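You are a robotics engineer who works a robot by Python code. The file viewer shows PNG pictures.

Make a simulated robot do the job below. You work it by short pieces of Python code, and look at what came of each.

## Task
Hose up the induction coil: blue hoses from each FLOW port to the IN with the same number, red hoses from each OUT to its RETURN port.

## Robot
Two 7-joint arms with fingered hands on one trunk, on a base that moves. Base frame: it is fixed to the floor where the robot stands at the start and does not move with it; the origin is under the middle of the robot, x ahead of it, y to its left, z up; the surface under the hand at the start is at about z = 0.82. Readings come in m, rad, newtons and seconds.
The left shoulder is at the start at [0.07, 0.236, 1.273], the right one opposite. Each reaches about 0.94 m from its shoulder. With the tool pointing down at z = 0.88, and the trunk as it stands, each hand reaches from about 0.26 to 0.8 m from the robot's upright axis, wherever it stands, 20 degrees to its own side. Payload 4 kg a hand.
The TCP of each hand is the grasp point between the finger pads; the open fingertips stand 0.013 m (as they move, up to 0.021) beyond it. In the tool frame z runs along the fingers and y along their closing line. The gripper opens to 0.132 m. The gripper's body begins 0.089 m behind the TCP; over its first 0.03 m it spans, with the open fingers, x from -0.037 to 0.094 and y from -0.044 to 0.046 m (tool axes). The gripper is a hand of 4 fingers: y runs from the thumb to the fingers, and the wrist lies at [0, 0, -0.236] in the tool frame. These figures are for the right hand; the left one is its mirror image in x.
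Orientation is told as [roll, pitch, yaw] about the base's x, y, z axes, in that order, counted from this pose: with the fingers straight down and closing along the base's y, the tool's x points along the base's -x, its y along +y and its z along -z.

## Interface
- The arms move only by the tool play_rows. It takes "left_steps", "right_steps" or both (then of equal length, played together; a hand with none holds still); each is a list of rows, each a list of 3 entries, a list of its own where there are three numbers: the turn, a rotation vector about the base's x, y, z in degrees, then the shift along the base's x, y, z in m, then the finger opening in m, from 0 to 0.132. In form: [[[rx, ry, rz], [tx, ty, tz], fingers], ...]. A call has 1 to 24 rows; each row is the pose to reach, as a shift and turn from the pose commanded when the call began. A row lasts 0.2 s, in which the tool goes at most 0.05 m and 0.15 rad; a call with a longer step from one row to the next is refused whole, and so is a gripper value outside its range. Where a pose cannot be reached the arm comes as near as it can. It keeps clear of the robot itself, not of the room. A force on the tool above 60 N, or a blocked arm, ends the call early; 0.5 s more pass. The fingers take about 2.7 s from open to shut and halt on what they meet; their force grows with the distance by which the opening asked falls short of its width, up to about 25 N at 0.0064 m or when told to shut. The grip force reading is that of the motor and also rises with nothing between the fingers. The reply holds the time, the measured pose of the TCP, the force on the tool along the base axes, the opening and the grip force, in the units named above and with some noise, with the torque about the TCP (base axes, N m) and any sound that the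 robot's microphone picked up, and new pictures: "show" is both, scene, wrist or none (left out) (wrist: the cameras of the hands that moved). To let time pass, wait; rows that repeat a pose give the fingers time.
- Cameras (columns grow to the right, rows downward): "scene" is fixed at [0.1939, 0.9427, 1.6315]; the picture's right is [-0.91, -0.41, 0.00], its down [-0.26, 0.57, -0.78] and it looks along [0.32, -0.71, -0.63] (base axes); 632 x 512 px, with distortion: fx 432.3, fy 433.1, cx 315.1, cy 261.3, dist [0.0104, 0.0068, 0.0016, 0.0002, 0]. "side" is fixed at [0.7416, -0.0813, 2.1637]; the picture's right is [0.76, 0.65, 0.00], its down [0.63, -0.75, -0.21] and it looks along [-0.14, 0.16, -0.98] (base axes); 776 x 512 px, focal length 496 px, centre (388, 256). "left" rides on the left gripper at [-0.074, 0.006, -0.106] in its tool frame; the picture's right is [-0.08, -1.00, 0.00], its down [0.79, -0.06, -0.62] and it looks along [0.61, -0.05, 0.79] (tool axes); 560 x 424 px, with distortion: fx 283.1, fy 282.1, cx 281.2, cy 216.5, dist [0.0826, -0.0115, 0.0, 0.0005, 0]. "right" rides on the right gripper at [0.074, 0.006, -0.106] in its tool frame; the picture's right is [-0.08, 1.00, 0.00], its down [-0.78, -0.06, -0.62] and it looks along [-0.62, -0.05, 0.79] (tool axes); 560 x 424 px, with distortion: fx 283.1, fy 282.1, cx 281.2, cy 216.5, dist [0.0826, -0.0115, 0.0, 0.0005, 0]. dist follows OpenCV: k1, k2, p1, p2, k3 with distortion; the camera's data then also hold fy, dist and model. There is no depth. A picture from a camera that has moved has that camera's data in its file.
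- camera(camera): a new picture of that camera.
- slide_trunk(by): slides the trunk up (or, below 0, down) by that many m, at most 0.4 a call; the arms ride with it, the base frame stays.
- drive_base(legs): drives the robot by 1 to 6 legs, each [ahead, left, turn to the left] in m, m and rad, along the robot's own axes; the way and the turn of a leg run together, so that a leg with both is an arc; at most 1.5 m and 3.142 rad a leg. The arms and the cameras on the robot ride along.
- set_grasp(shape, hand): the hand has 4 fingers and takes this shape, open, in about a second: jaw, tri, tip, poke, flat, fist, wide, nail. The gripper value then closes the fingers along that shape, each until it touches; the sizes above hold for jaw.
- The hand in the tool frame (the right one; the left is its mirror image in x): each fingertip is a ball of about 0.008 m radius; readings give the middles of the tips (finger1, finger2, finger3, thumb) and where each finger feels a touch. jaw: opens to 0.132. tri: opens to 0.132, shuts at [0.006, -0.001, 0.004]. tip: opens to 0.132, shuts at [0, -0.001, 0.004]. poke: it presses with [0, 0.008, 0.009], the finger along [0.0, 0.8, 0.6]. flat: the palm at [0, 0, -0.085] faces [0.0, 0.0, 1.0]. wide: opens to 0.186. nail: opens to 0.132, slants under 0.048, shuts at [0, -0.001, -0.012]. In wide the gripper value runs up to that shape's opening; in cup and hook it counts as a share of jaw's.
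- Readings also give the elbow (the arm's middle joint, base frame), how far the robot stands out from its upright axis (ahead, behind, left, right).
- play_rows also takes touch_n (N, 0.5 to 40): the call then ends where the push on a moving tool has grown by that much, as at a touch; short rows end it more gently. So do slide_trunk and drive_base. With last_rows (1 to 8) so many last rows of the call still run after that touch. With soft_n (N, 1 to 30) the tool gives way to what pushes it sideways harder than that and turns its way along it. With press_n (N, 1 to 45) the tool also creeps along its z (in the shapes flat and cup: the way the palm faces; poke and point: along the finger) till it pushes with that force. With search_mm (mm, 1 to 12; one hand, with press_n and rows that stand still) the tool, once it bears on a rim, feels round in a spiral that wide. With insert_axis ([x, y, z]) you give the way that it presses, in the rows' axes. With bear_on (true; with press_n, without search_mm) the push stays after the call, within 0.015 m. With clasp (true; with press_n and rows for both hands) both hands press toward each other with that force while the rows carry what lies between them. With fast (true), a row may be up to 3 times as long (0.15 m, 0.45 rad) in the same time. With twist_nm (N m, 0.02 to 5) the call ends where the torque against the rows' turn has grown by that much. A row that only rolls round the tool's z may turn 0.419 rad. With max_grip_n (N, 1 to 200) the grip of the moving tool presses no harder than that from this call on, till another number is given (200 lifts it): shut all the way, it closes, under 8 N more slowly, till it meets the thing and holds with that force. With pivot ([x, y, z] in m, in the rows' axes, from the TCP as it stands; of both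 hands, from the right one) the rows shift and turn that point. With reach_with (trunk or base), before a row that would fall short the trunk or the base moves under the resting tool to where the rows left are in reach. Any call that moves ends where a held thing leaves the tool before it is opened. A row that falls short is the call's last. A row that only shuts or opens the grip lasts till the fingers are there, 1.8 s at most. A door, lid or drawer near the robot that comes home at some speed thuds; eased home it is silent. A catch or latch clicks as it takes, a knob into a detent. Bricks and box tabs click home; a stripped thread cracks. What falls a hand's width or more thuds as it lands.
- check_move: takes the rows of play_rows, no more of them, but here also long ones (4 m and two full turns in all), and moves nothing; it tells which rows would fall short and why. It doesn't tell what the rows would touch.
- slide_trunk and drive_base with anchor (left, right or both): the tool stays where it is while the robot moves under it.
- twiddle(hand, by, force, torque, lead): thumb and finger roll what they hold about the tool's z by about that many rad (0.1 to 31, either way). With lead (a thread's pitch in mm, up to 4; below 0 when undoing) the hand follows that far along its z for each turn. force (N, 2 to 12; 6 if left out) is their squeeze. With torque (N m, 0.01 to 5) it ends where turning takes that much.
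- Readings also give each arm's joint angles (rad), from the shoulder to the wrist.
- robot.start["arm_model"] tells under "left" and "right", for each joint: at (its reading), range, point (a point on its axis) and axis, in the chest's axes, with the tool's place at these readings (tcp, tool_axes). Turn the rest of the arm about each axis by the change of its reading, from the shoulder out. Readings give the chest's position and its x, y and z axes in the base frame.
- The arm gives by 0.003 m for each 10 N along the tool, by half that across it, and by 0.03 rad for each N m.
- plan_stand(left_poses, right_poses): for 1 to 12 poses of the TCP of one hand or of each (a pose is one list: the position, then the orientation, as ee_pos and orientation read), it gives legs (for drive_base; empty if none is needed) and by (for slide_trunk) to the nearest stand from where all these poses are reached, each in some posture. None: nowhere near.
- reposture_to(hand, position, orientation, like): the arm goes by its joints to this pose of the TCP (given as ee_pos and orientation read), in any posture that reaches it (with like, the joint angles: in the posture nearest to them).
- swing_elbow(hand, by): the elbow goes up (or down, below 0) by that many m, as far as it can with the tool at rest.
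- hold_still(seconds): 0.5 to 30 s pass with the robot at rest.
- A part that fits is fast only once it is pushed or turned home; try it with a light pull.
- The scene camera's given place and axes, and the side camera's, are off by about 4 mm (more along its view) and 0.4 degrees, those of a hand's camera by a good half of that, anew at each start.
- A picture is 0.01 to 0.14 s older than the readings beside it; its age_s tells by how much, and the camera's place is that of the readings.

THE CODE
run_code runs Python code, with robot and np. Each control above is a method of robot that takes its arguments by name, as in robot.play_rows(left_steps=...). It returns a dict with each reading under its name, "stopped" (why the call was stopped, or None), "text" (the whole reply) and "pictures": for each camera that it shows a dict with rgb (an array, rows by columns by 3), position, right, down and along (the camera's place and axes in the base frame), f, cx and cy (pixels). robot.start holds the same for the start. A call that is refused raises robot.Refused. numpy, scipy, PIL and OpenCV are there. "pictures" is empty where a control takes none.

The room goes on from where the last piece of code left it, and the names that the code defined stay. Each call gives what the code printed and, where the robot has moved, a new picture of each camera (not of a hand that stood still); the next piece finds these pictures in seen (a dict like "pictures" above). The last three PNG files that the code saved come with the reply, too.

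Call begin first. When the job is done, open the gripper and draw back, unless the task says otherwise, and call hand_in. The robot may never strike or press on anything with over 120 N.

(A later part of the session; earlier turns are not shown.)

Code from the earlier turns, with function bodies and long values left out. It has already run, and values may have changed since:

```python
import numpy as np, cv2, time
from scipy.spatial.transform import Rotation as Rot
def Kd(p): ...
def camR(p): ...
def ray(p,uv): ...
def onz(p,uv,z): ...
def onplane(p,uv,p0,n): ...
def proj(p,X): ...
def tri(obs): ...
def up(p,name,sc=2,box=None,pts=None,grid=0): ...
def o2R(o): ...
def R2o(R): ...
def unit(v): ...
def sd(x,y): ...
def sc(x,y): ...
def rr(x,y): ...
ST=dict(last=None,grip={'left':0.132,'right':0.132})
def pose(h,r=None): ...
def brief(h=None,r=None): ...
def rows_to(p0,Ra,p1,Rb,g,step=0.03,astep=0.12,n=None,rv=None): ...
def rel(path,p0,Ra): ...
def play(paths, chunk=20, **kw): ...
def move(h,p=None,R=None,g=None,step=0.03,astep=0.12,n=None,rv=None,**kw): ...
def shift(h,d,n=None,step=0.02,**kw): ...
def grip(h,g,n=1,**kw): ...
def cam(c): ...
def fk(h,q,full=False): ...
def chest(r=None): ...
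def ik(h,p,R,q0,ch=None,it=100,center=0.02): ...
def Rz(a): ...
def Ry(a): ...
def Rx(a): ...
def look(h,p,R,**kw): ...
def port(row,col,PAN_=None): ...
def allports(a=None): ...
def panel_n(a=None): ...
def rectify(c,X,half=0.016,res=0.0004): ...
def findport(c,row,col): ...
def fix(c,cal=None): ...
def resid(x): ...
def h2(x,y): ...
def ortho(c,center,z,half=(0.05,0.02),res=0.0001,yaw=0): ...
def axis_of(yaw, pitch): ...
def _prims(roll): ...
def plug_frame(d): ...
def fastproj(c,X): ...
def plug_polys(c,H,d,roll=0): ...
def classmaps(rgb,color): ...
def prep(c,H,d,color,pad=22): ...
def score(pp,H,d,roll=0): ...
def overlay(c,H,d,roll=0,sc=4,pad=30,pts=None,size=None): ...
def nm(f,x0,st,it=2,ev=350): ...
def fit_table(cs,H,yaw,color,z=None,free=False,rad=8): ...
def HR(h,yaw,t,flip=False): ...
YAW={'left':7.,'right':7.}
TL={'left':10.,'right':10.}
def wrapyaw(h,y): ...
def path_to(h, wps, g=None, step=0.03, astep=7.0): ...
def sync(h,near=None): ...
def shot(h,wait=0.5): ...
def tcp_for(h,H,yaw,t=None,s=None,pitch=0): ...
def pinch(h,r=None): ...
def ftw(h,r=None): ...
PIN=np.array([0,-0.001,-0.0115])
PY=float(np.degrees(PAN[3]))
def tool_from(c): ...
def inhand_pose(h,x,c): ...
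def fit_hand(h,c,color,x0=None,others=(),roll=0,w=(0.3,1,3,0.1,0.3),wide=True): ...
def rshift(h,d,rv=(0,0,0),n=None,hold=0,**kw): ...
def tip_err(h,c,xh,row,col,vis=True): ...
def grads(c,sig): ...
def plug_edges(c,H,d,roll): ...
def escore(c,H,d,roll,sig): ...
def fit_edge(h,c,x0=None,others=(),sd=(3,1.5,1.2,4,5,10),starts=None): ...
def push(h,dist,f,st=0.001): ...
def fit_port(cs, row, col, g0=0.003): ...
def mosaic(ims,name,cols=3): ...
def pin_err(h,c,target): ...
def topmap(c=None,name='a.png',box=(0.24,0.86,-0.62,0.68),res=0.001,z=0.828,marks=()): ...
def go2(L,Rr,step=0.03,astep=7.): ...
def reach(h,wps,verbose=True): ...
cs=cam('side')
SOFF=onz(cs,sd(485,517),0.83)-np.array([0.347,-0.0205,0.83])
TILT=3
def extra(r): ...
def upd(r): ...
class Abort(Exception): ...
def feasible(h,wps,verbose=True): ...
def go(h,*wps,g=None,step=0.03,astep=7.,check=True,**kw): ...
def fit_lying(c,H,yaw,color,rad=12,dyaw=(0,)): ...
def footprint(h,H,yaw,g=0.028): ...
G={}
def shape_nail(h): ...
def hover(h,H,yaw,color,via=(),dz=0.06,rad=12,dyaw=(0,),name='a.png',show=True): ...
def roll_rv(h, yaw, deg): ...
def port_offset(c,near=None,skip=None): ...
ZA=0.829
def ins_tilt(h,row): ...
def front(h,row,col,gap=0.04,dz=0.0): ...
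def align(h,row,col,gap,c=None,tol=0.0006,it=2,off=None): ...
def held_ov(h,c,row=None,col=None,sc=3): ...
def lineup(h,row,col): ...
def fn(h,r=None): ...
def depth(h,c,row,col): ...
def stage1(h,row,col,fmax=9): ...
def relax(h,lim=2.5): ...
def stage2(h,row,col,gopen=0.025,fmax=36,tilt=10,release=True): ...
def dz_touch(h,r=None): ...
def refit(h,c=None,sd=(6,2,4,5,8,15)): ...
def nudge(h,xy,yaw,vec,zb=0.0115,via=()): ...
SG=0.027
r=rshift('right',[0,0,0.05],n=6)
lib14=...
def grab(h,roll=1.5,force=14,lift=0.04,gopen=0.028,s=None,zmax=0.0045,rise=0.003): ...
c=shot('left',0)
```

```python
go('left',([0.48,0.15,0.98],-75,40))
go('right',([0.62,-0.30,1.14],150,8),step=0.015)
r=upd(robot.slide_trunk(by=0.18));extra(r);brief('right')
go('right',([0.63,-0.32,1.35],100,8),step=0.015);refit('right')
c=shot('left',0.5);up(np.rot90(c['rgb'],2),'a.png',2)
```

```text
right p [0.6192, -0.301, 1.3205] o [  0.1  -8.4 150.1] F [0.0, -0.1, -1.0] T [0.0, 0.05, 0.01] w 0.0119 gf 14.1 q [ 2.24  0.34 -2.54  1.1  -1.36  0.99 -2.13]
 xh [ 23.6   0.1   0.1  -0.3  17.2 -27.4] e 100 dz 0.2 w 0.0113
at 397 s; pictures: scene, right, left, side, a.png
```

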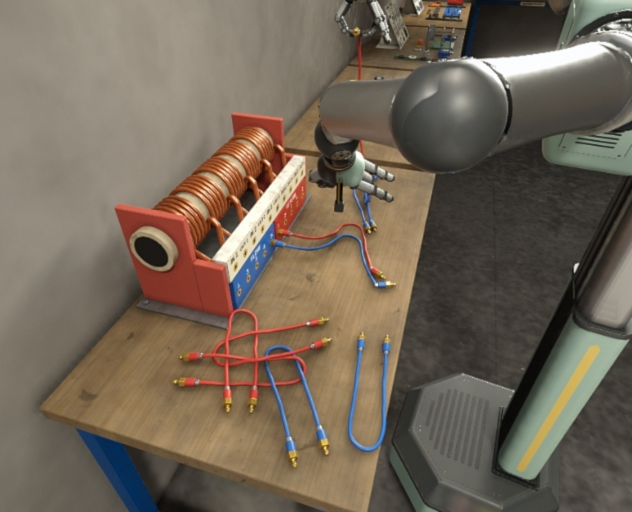

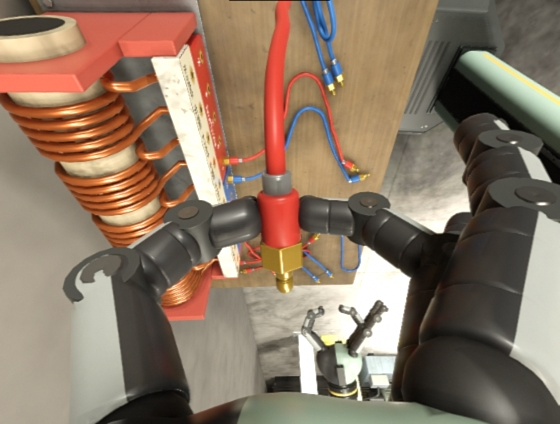

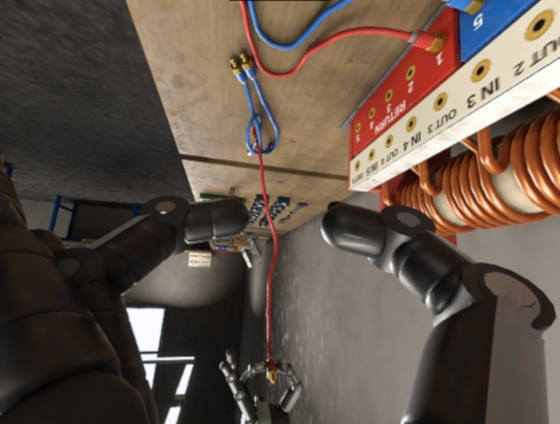

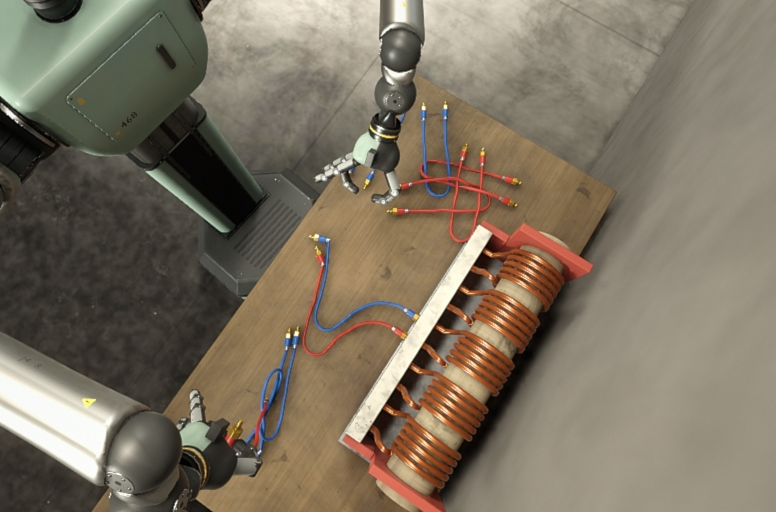

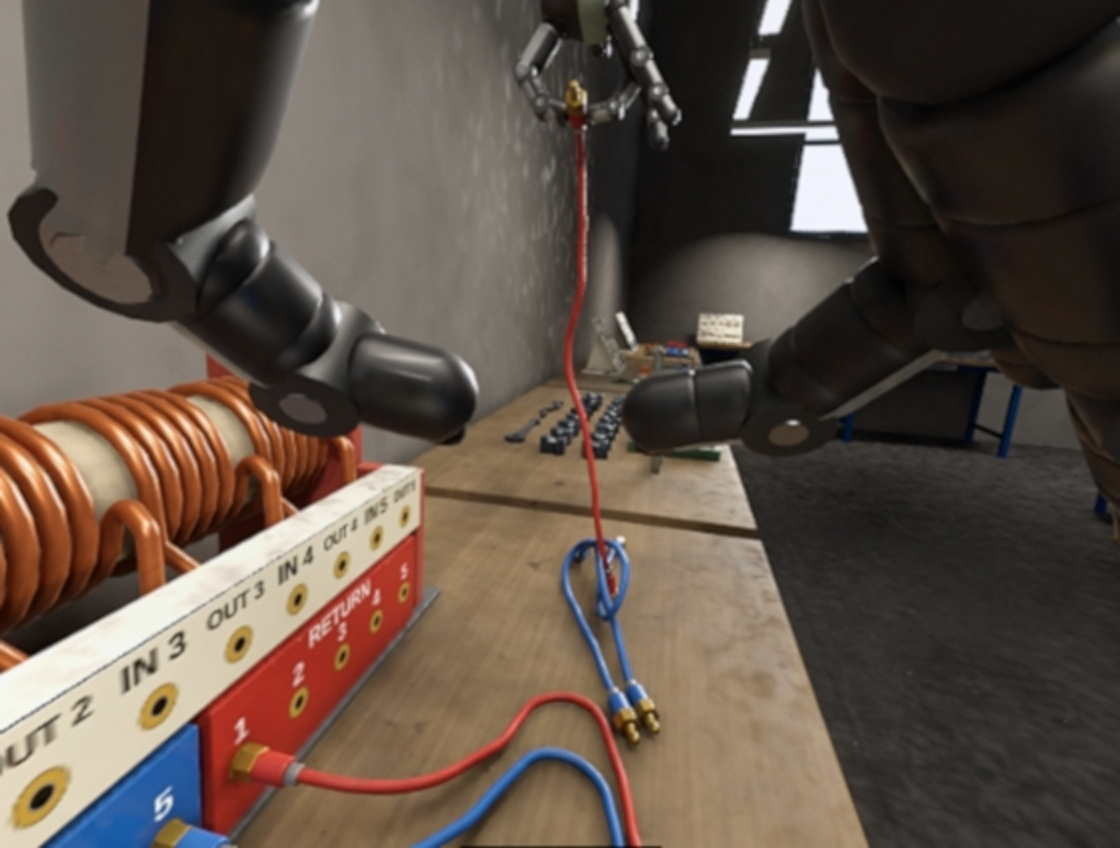

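```python
go('left',([0.46,-0.02,1.05],-80,25))
c=shot('left');up(np.rot90(c['rgb'],2),'a.png',6,(220,170,380,380))
up(cam('side'),'b.png',6,(190,310,330,490));print(ST['last']['right_force'])
```

```text
[-0.9, 0.1, -2.3]
at 400 s; pictures: scene, left, side, a.png, b.png
```

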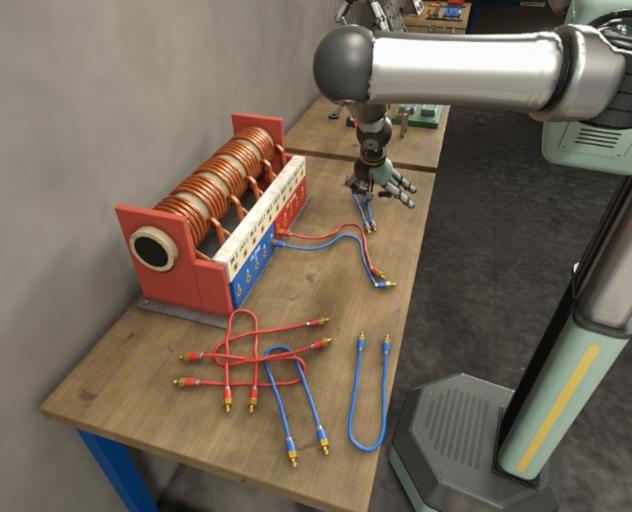

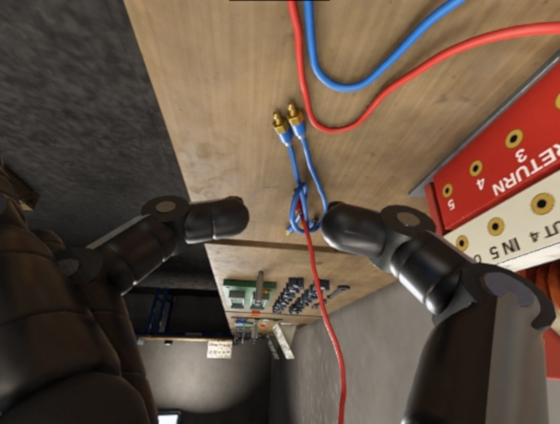

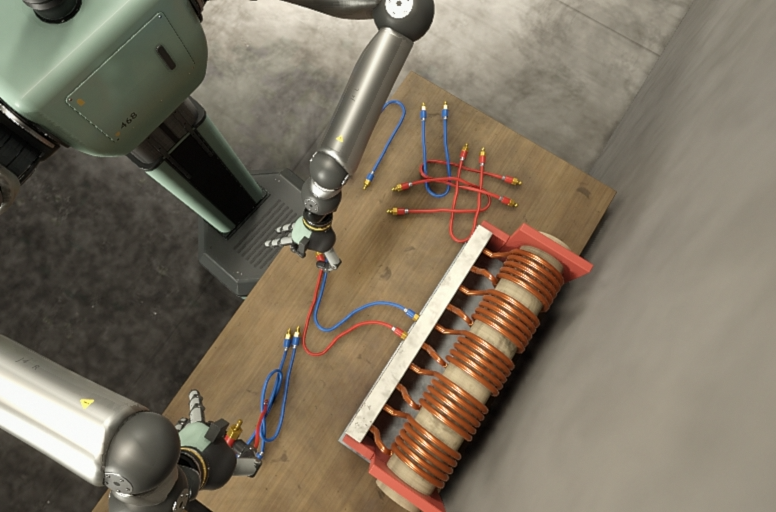

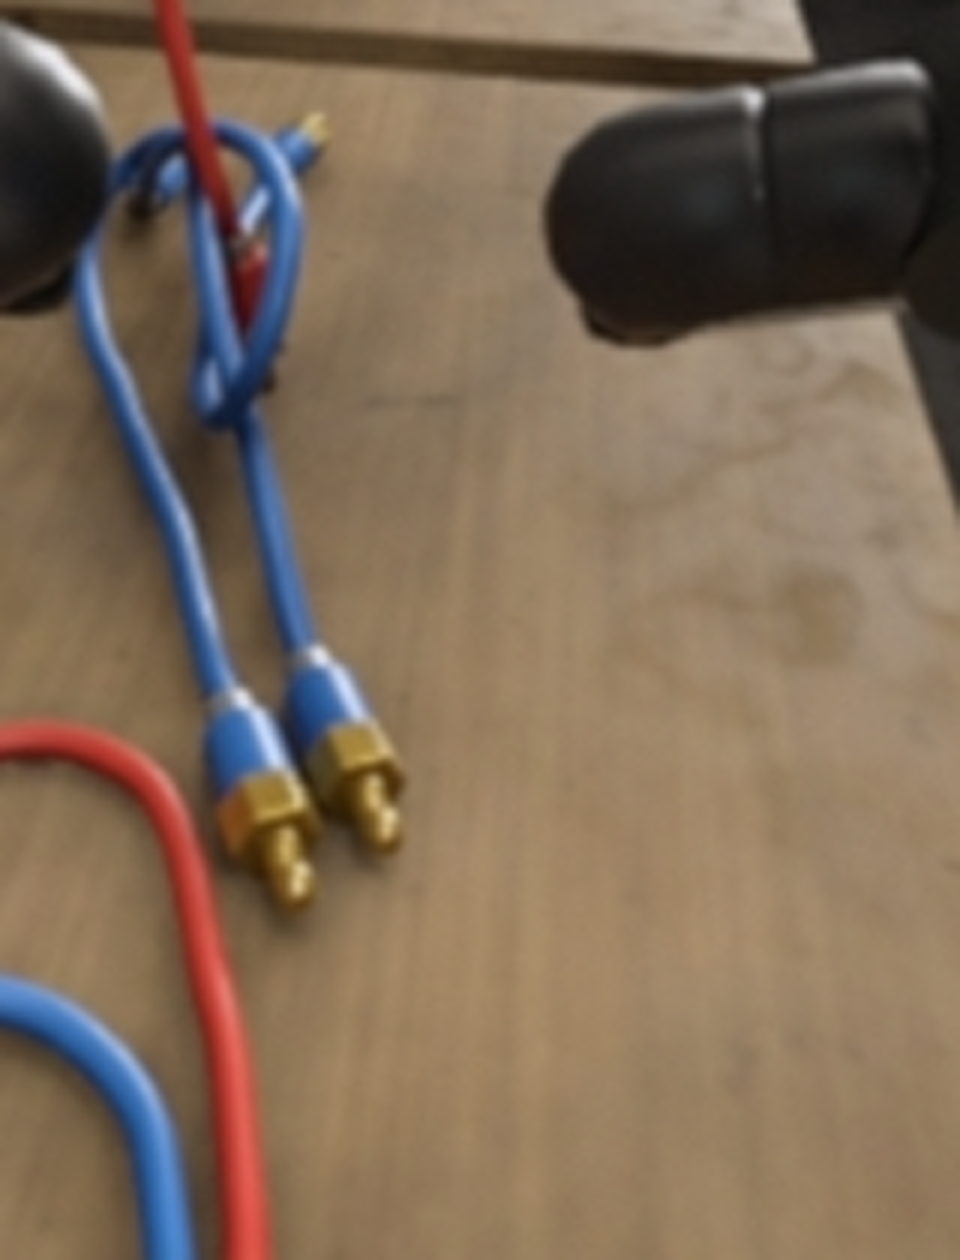

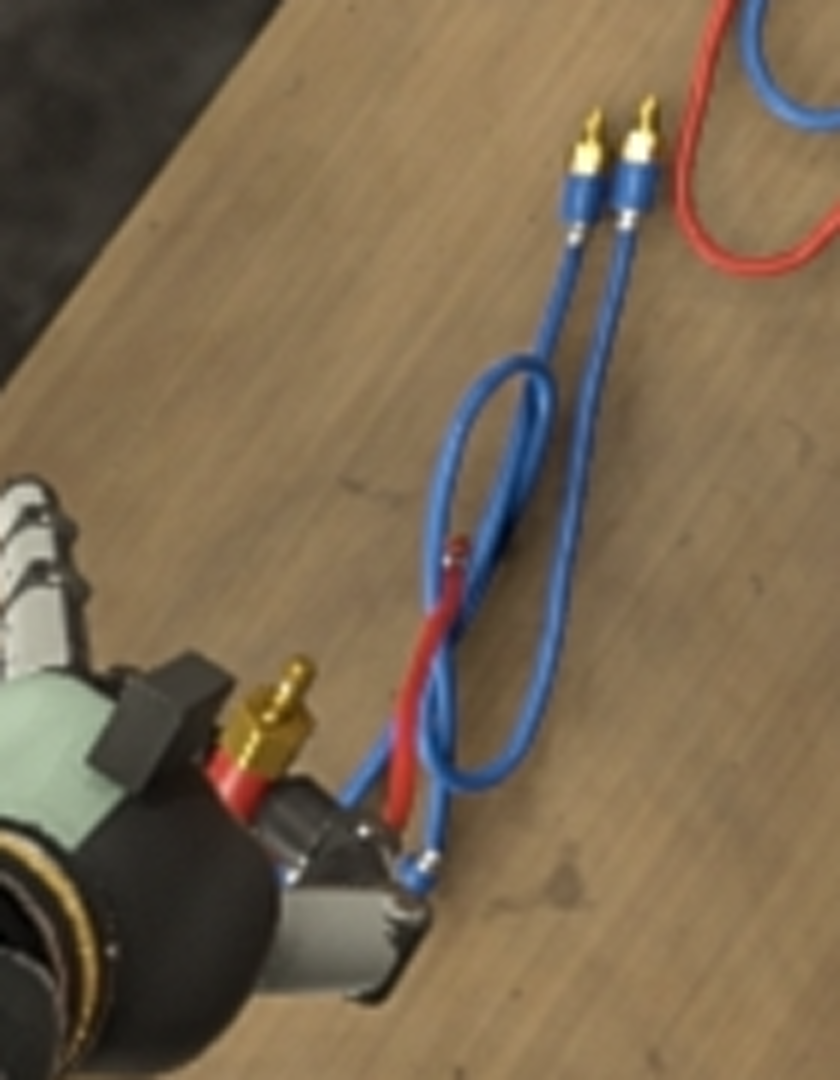

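```python
for w in ([0.60,-0.32,1.41],[0.58,-0.30,1.41],[0.58,-0.28,1.40]):
    if feasible('right',[(w,80,15)]): go('right',(w,80,15),step=0.012);break
c=shot('left',1.0);up(np.rot90(c['rgb'],2),'a.png',5,(200,120,400,380));refit('right');brief('right')
```

```text
xh [ 23.7   0.5   0.1   0.5  19.9 -27.7] e 111 dz 0.2 w 0.0112
right p [0.5997, -0.32, 1.4107] o [ -0.2 -15.1  80.4] F [1.1, -0.7, -1.2] T [0.02, -0.01, 0.0] w 0.0112 gf 14.4 q [ 2.46  0.6  -2.41  1.26 -1.37  0.94 -0.89]
at 404 s; pictures: scene, right, side, a.png
```

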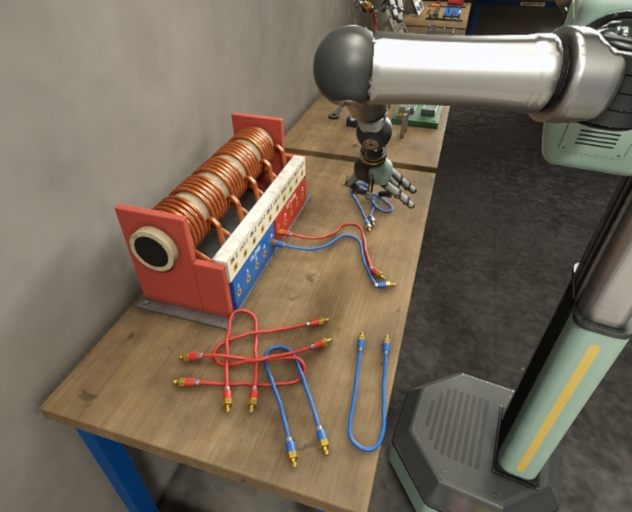

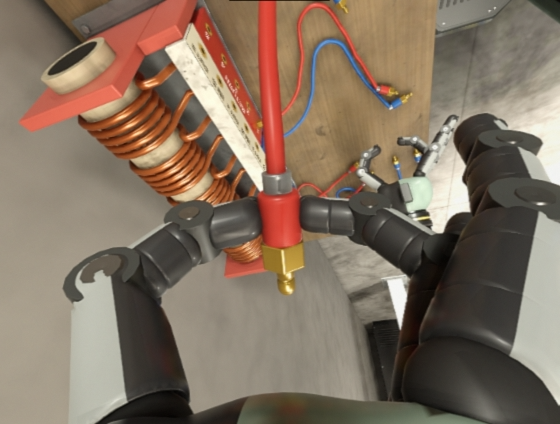

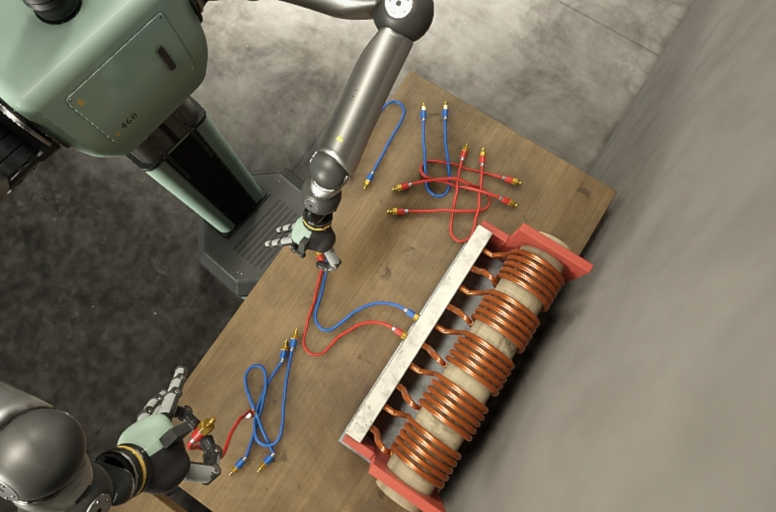

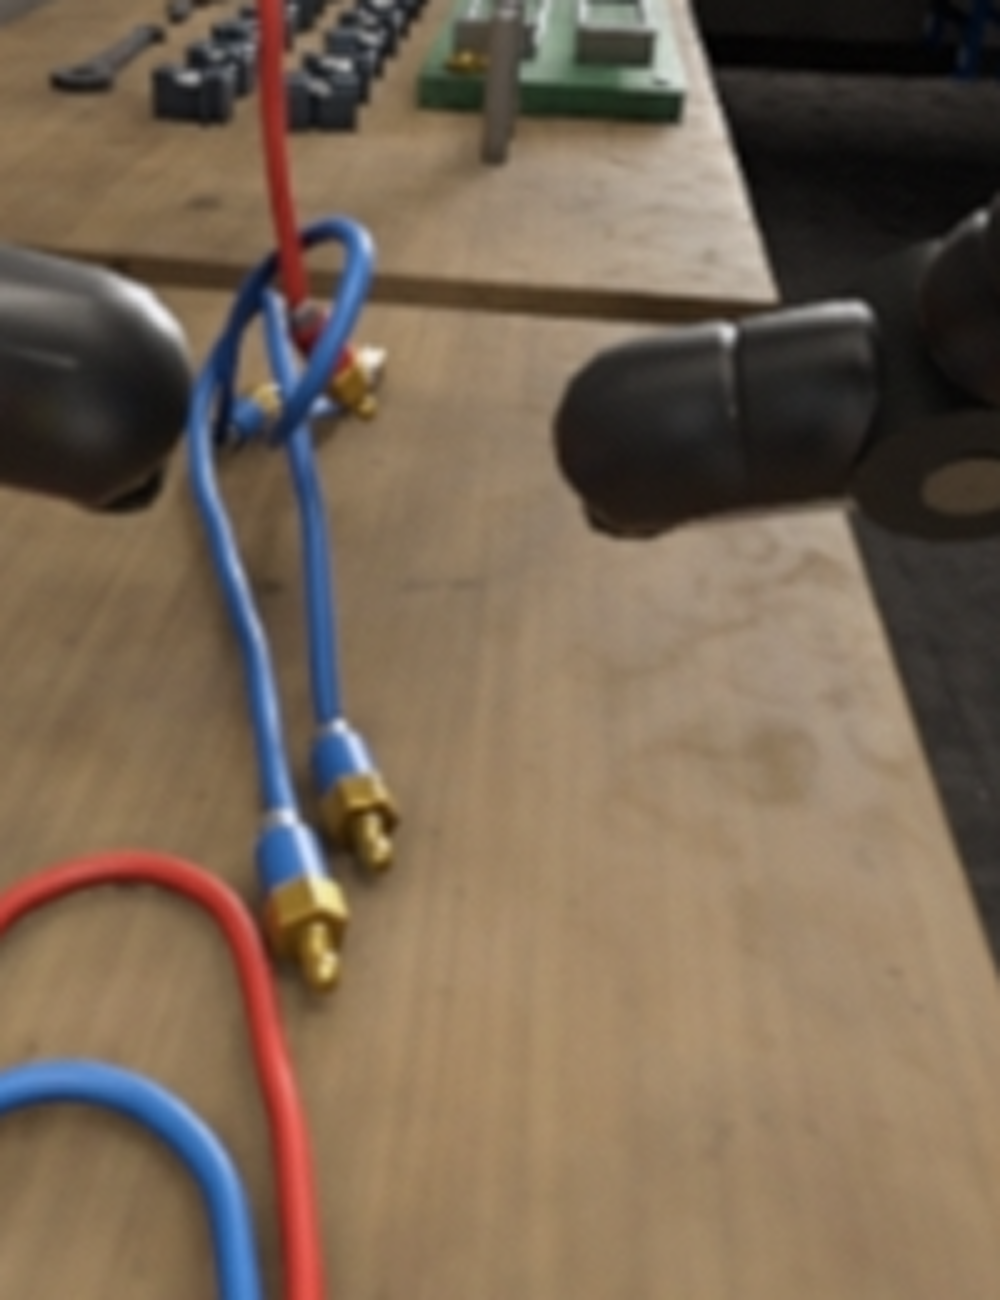

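```python
ims=[]
for w in (([0.60,-0.32,1.41],20,15),([0.59,-0.33,1.41],-40,15)):
    if not feasible('right',[w]): break
    go('right',w,astep=6);c=shot('left',0.5);ims.append(up(np.rot90(c['rgb'],2),None,4,(200,120,400,350)));print(ST['last'].get('right_mean force'))
mosaic(ims,'a.png');refit('right')
```

```text
[0.02, -0.05, -1.04]
[-0.14, 0.4, -1.07]
 xh [ 23.6   0.2   0.1   0.5  21.6 -26.1] e 149 dz 0.2 w 0.0112
at 418 s; pictures: scene, right, side, a.png
```

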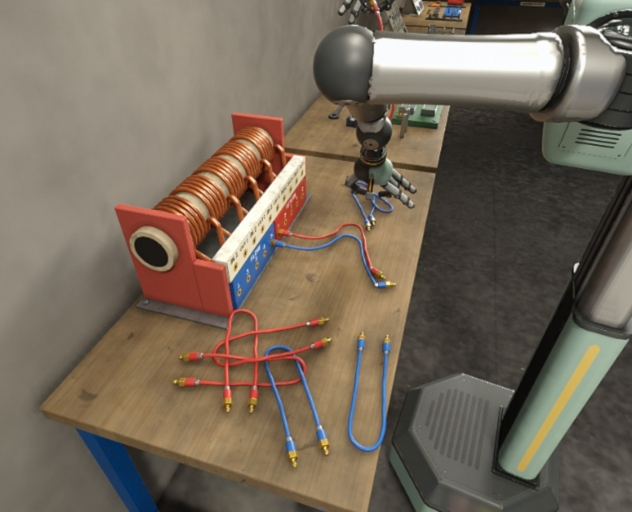

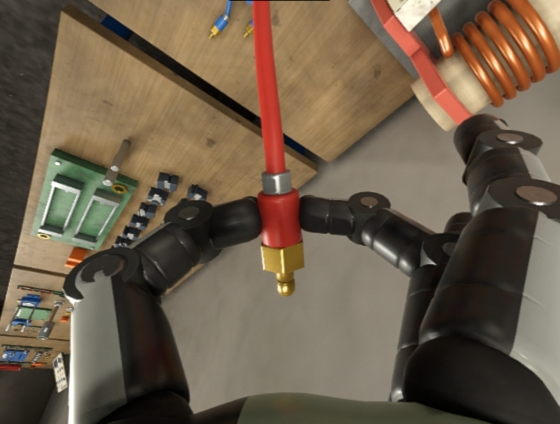

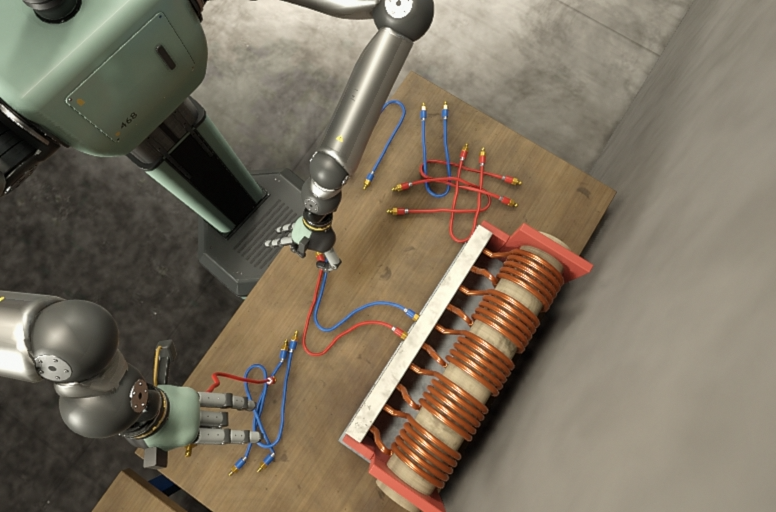

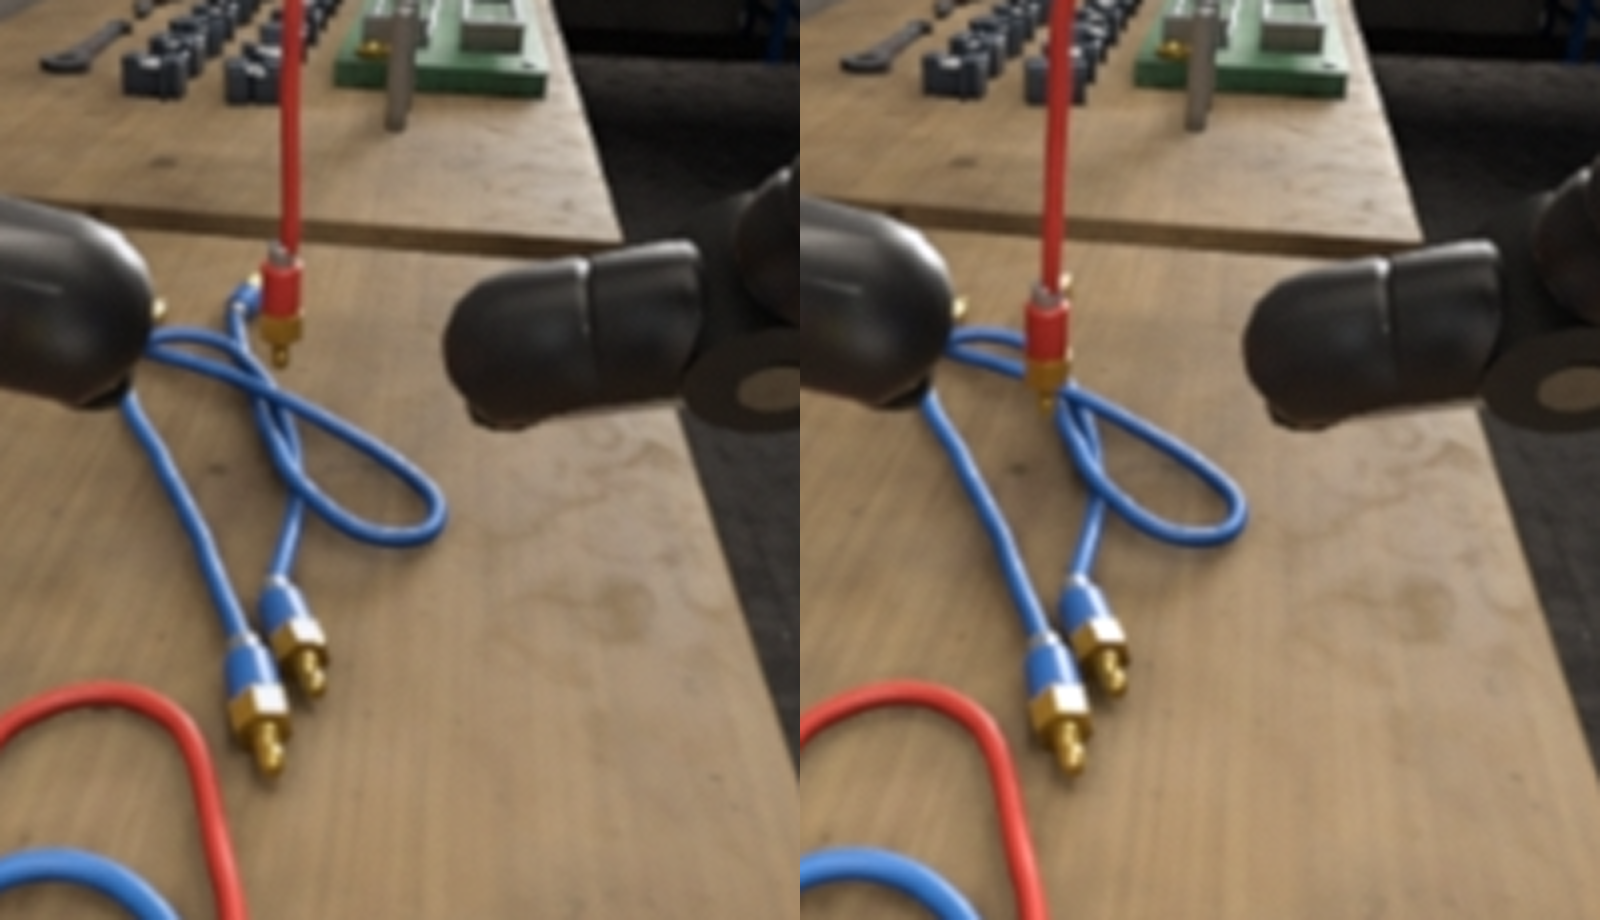

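```python
print([np.round(onz(cs,q,0.82)-SOFF,3) for q in [(135,452),(215,510),(413,72),(616,192)]])
go('left',([0.50,0.38,1.15],-60,20))
w=[([0.55,-0.15,1.40],-40,8),([0.47,0.06,1.39],-45,5)]
for k in (0.10,0.08,0.06,0.03):
    w[-1][0][1]=k
    if feasible('right',w):break
go('right',*w,step=0.015);upd(robot.hold_still(seconds=2));brief('right')
c=shot('left',0);up(np.rot90(c['rgb'],2),'a.png',2)
```

```text
[array([ 0.394, -0.664,  0.82 ]), array([ 0.646, -0.629,  0.82 ]), array([0.247, 0.628, 0.82 ]), array([0.932, 0.708, 0.82 ])]
right p [0.4701, 0.0963, 1.3894] o [ -0.2  -5.  -45.1] F [-0.1, 0.3, -0.8] T [-0.01, -0.01, -0.01] w 0.0112 gf 14.2 q [ 2.48 -0.17 -1.97  1.44 -1.21  0.9   2.36]
at 432 s; pictures: scene, right, left, side, a.png
```

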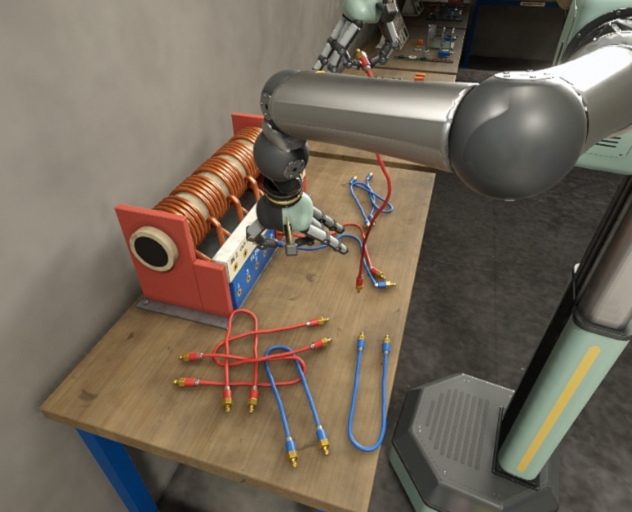

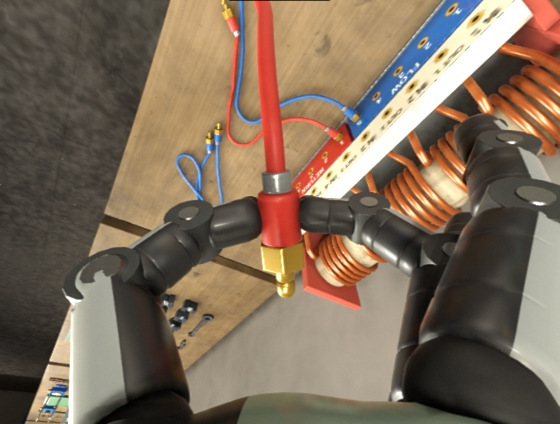

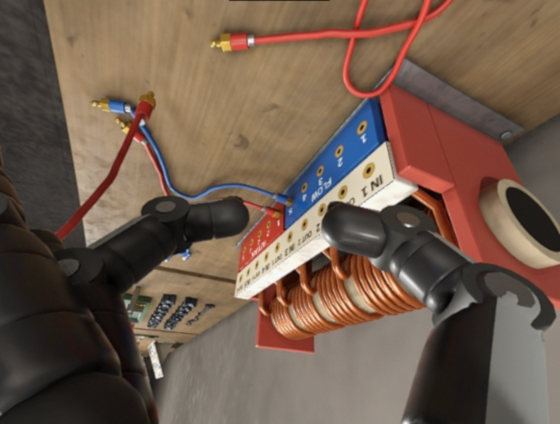

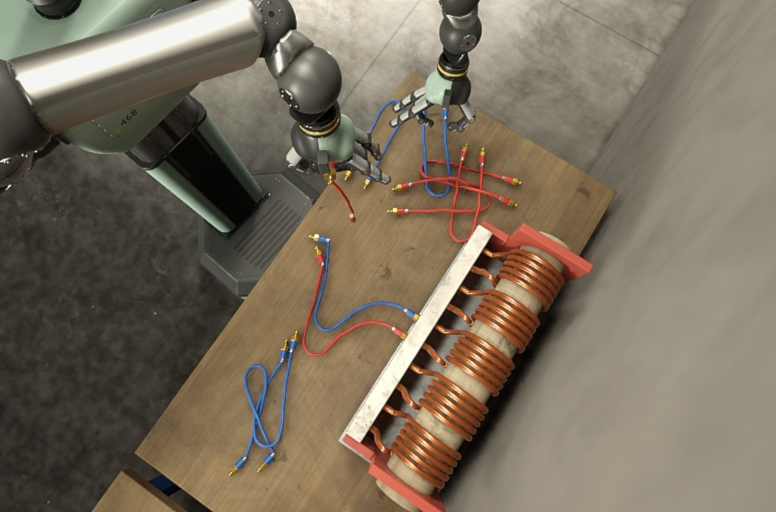

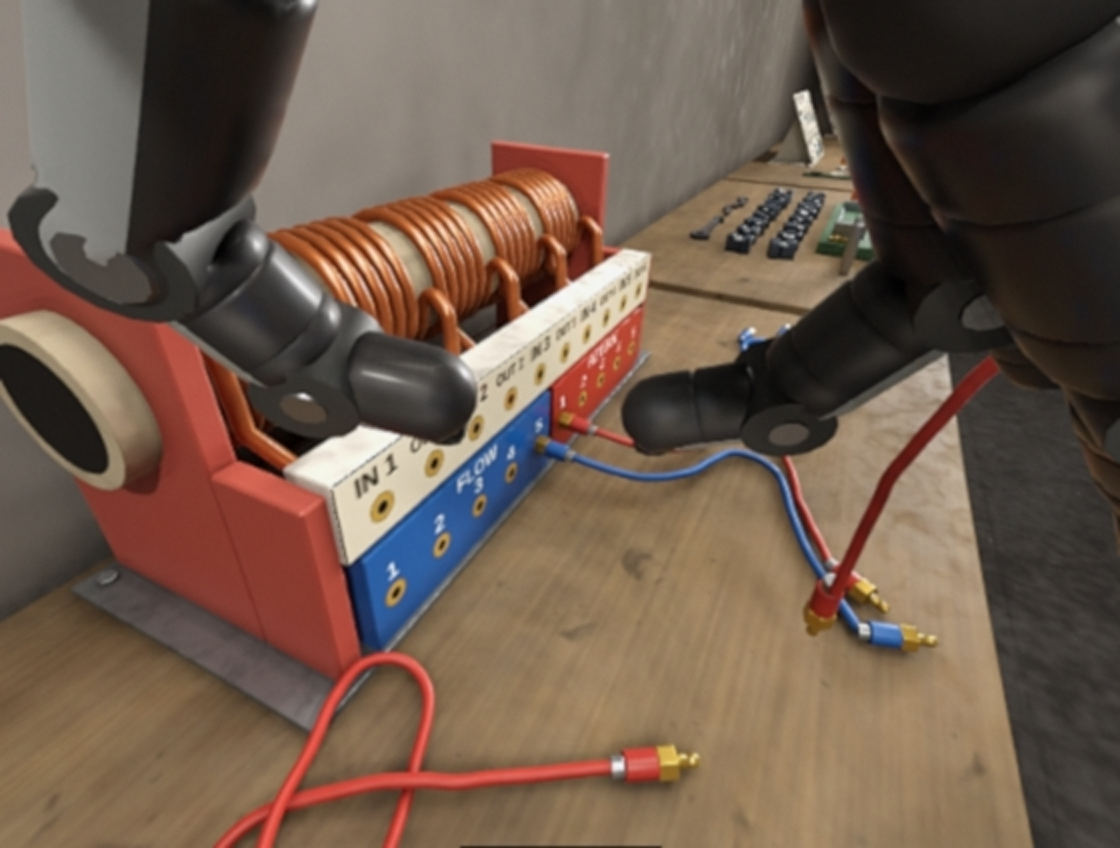

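```python
lib15=r'''
def trunk_z(): return ST['last']['chest position'][2]-1.273
def trunk_to(z,**kw):
    d=z-trunk_z()
    if abs(d)>0.01: r=upd(robot.slide_trunk(by=float(d),**kw));extra(r)
def setdown(h,gopen=0.03):
    r=rshift(h,[0,0,max(-0.25,0.85-pose(h)[0][2])]) if pose(h)[0][2]>0.855 else None
    r=rshift(h,[0,0,-0.036],n=12,touch_n=2.5);print('set down at',r[h+'_ee_pos'],r['stopped'] is not None)
    r=grip(h,0.02,1);r=rshift(h,[0,0,-0.02],n=7,touch_n=2.5);r=grip(h,gopen,1);rshift(h,[0,0,0.06],n=6)
'''
open('lib15.py','w').write(lib15); exec(lib15)
go('right',([0.47,0.09,1.345],-45,5),([0.53,0.01,1.28],-45,3),([0.60,-0.08,1.17],-40,0),([0.64,-0.14,1.09],-35,0),step=0.015)
trunk_to(0.0)
go('right',([0.665,-0.19,0.86],-25,0),step=0.015)
setdown('right');c=shot('right');topmap(c,'a.png',box=(0.55,0.8,-0.32,0.0),res=0.0005)
```

```text
set down at [0.6683, -0.1895, 0.8295] True
at 457 s; pictures: scene, right, left, side, a.png
```

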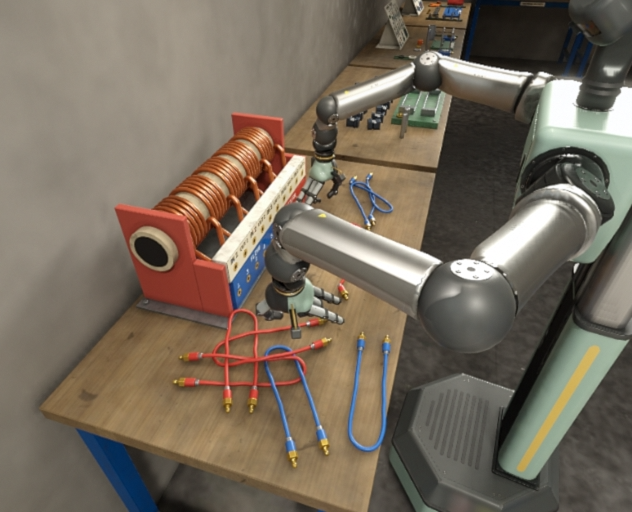

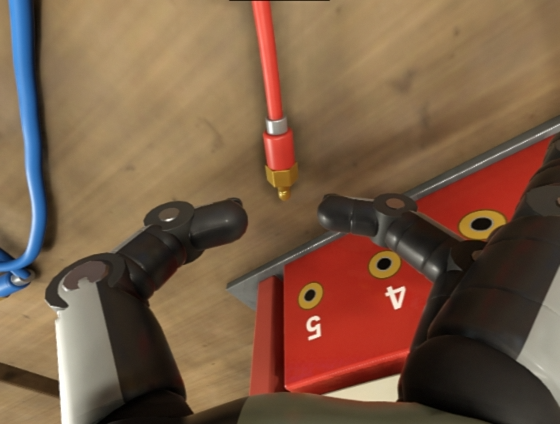

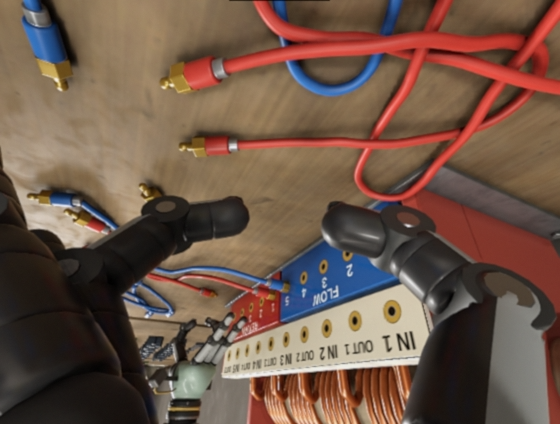

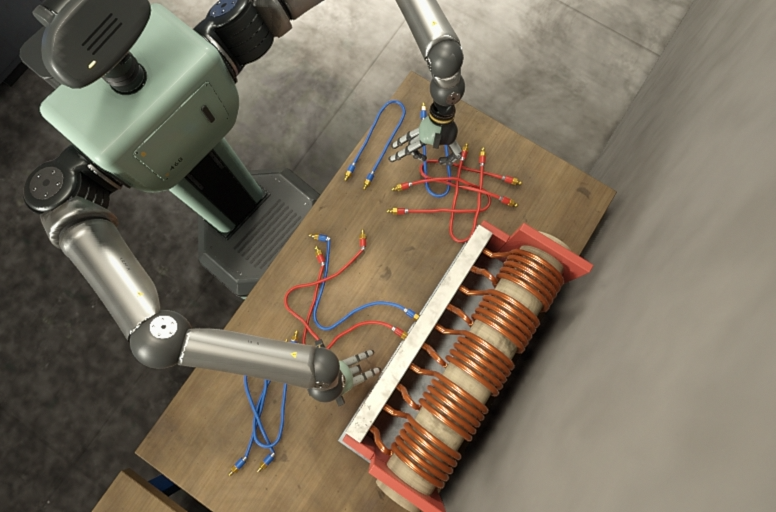

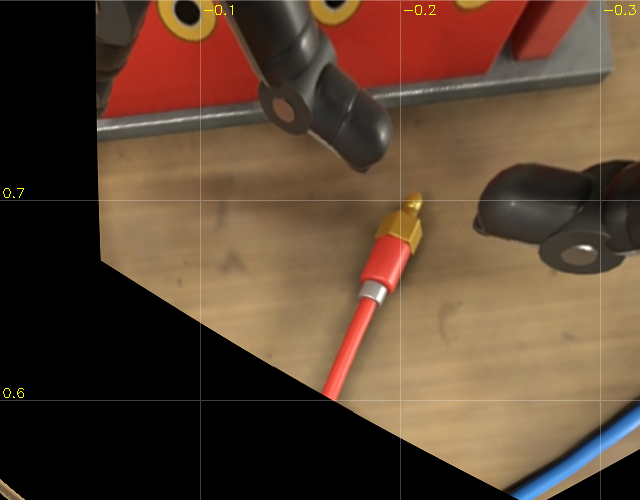

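```python
SG=0.028
f=hover('right',[0.689,-0.202],-25,'red',show=False)
xh=grab('right',rise=0.005)
```

```text
hover [ 0.6909 -0.2026  0.8292] yaw -24.1 pitch 0.6 roll 2.2 v 1379 e 89
down: ball height -0.7 mm [-0.2, -0.6, 3.2] [None, None, None, [0.0011, -0.0219, -0.003]]
 open: xh [28.6 -0.5 -3.5  0.2 -2.4  3.2] e 100 True
 shut 0.0156 [0.6, 0.4, 2.7] ([0.0001, 0.0087, -0.0092], [0.0002, -0.0107, -0.0091])
 xh [26.1  0.4 -5.4 -0.1  0.5  2.8] e 84 dz -5.2 w 0.0117
at 470 s; pictures: scene, right, side, b.png
```

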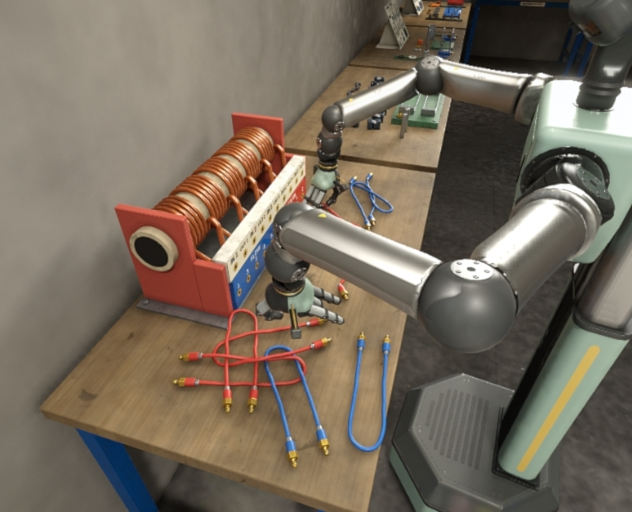

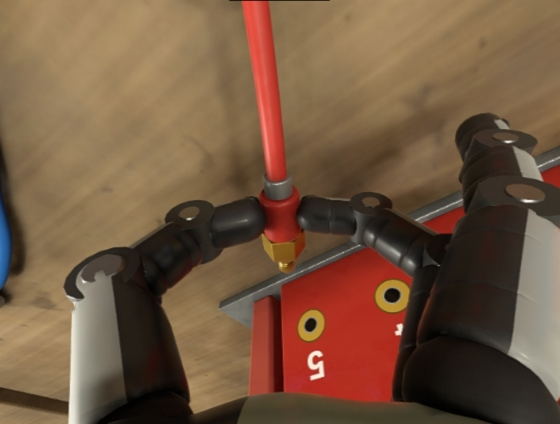

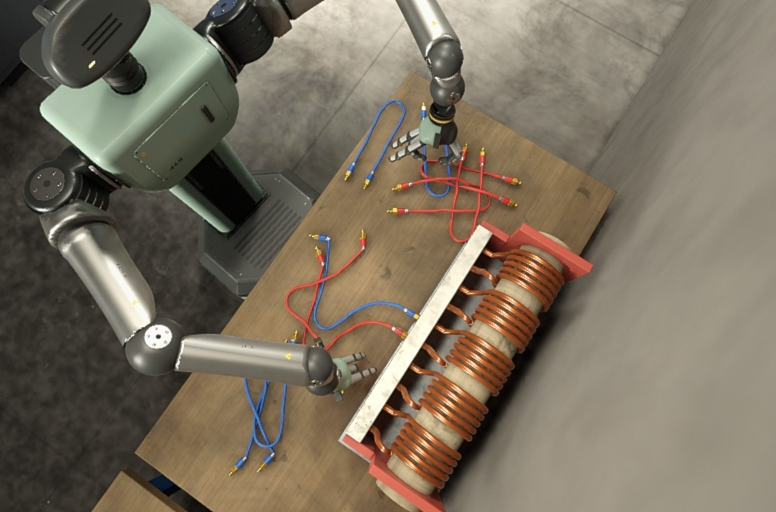

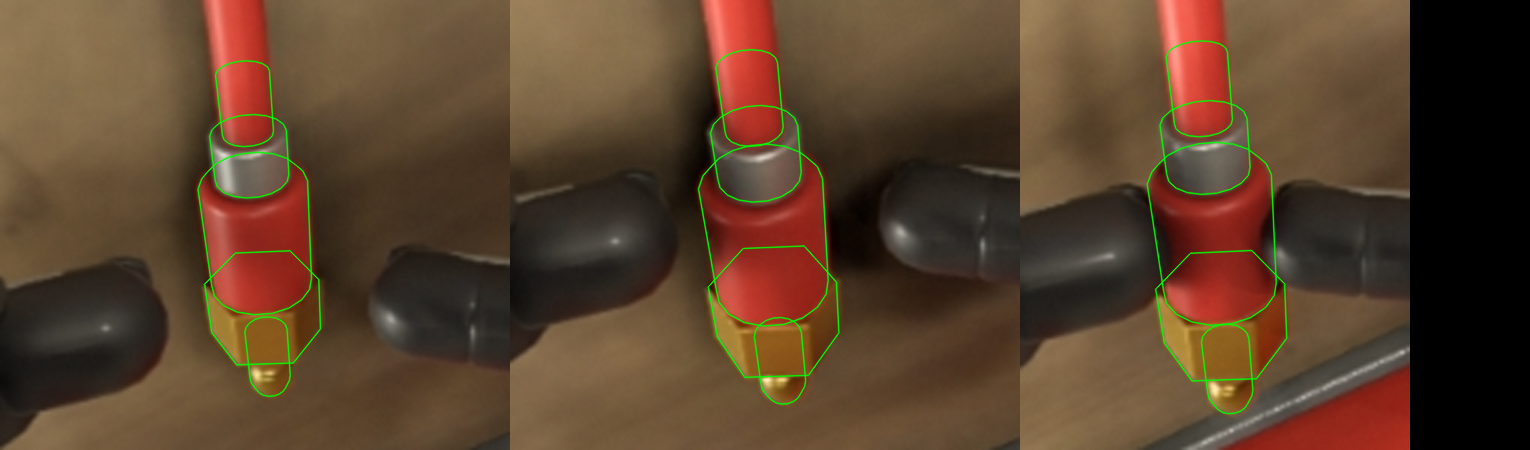

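```python
def insert(h,row,col,gopen=0.025):
    mosaic(lineup(h,row,col),'a.png');stage1(h,row,col);stage2(h,row,col,gopen)
SG=0.030
go('right',([0.65,-0.15,0.91],PY,3),front('right',0,6,0.03,0.03),step=0.02)
trunk_to(-0.06,anchor='right')
insert('right',0,6)
```

```text
xh [26.3  0.1 -5.5  0.2  1.2  0.5] e 72 dz -5.4 w 0.0117
 aligned 0.016 [-0.2  1.2 -0.6] ang 0.3 off [-0.1  1.2 -0.4] 1
 xh [26.3  0.1 -5.4  0.3  1.2  1.3] e 83 dz -5.5 w 0.0116
 aligned 0.004 [-1.4  0.5 -0.6] ang 0.1 off [-0.1  0.8 -0.4] 0
 stage1 [(2.8, 0.1), (5.4, 2.3), (9.4, 6.6), (10.2, 8.5), (11.3, 17.3)] [11.3  0.4  0.7] [-18.4, -5.8, -1.2]
 released: gap,yaw,pitch [ 8.5 -0.3  3.1]
  > heard: snap
 stage2 [(59.1, 1.5), (55.1, 7.3), (55.2, 15.9), (53.8, 23.0), (52.2, 27.6), (52.6, 31.7), (48.8, 32.9)] [None, None, [-0.0231, 0.1016, -0.0065], [-0.0044, -0.0096, -0.004]]
 after: snap True gap,yaw,pitch [-1.3 -0.7  3.7]
at 511 s; pictures: scene, right, left, side, a.png, b.png
```

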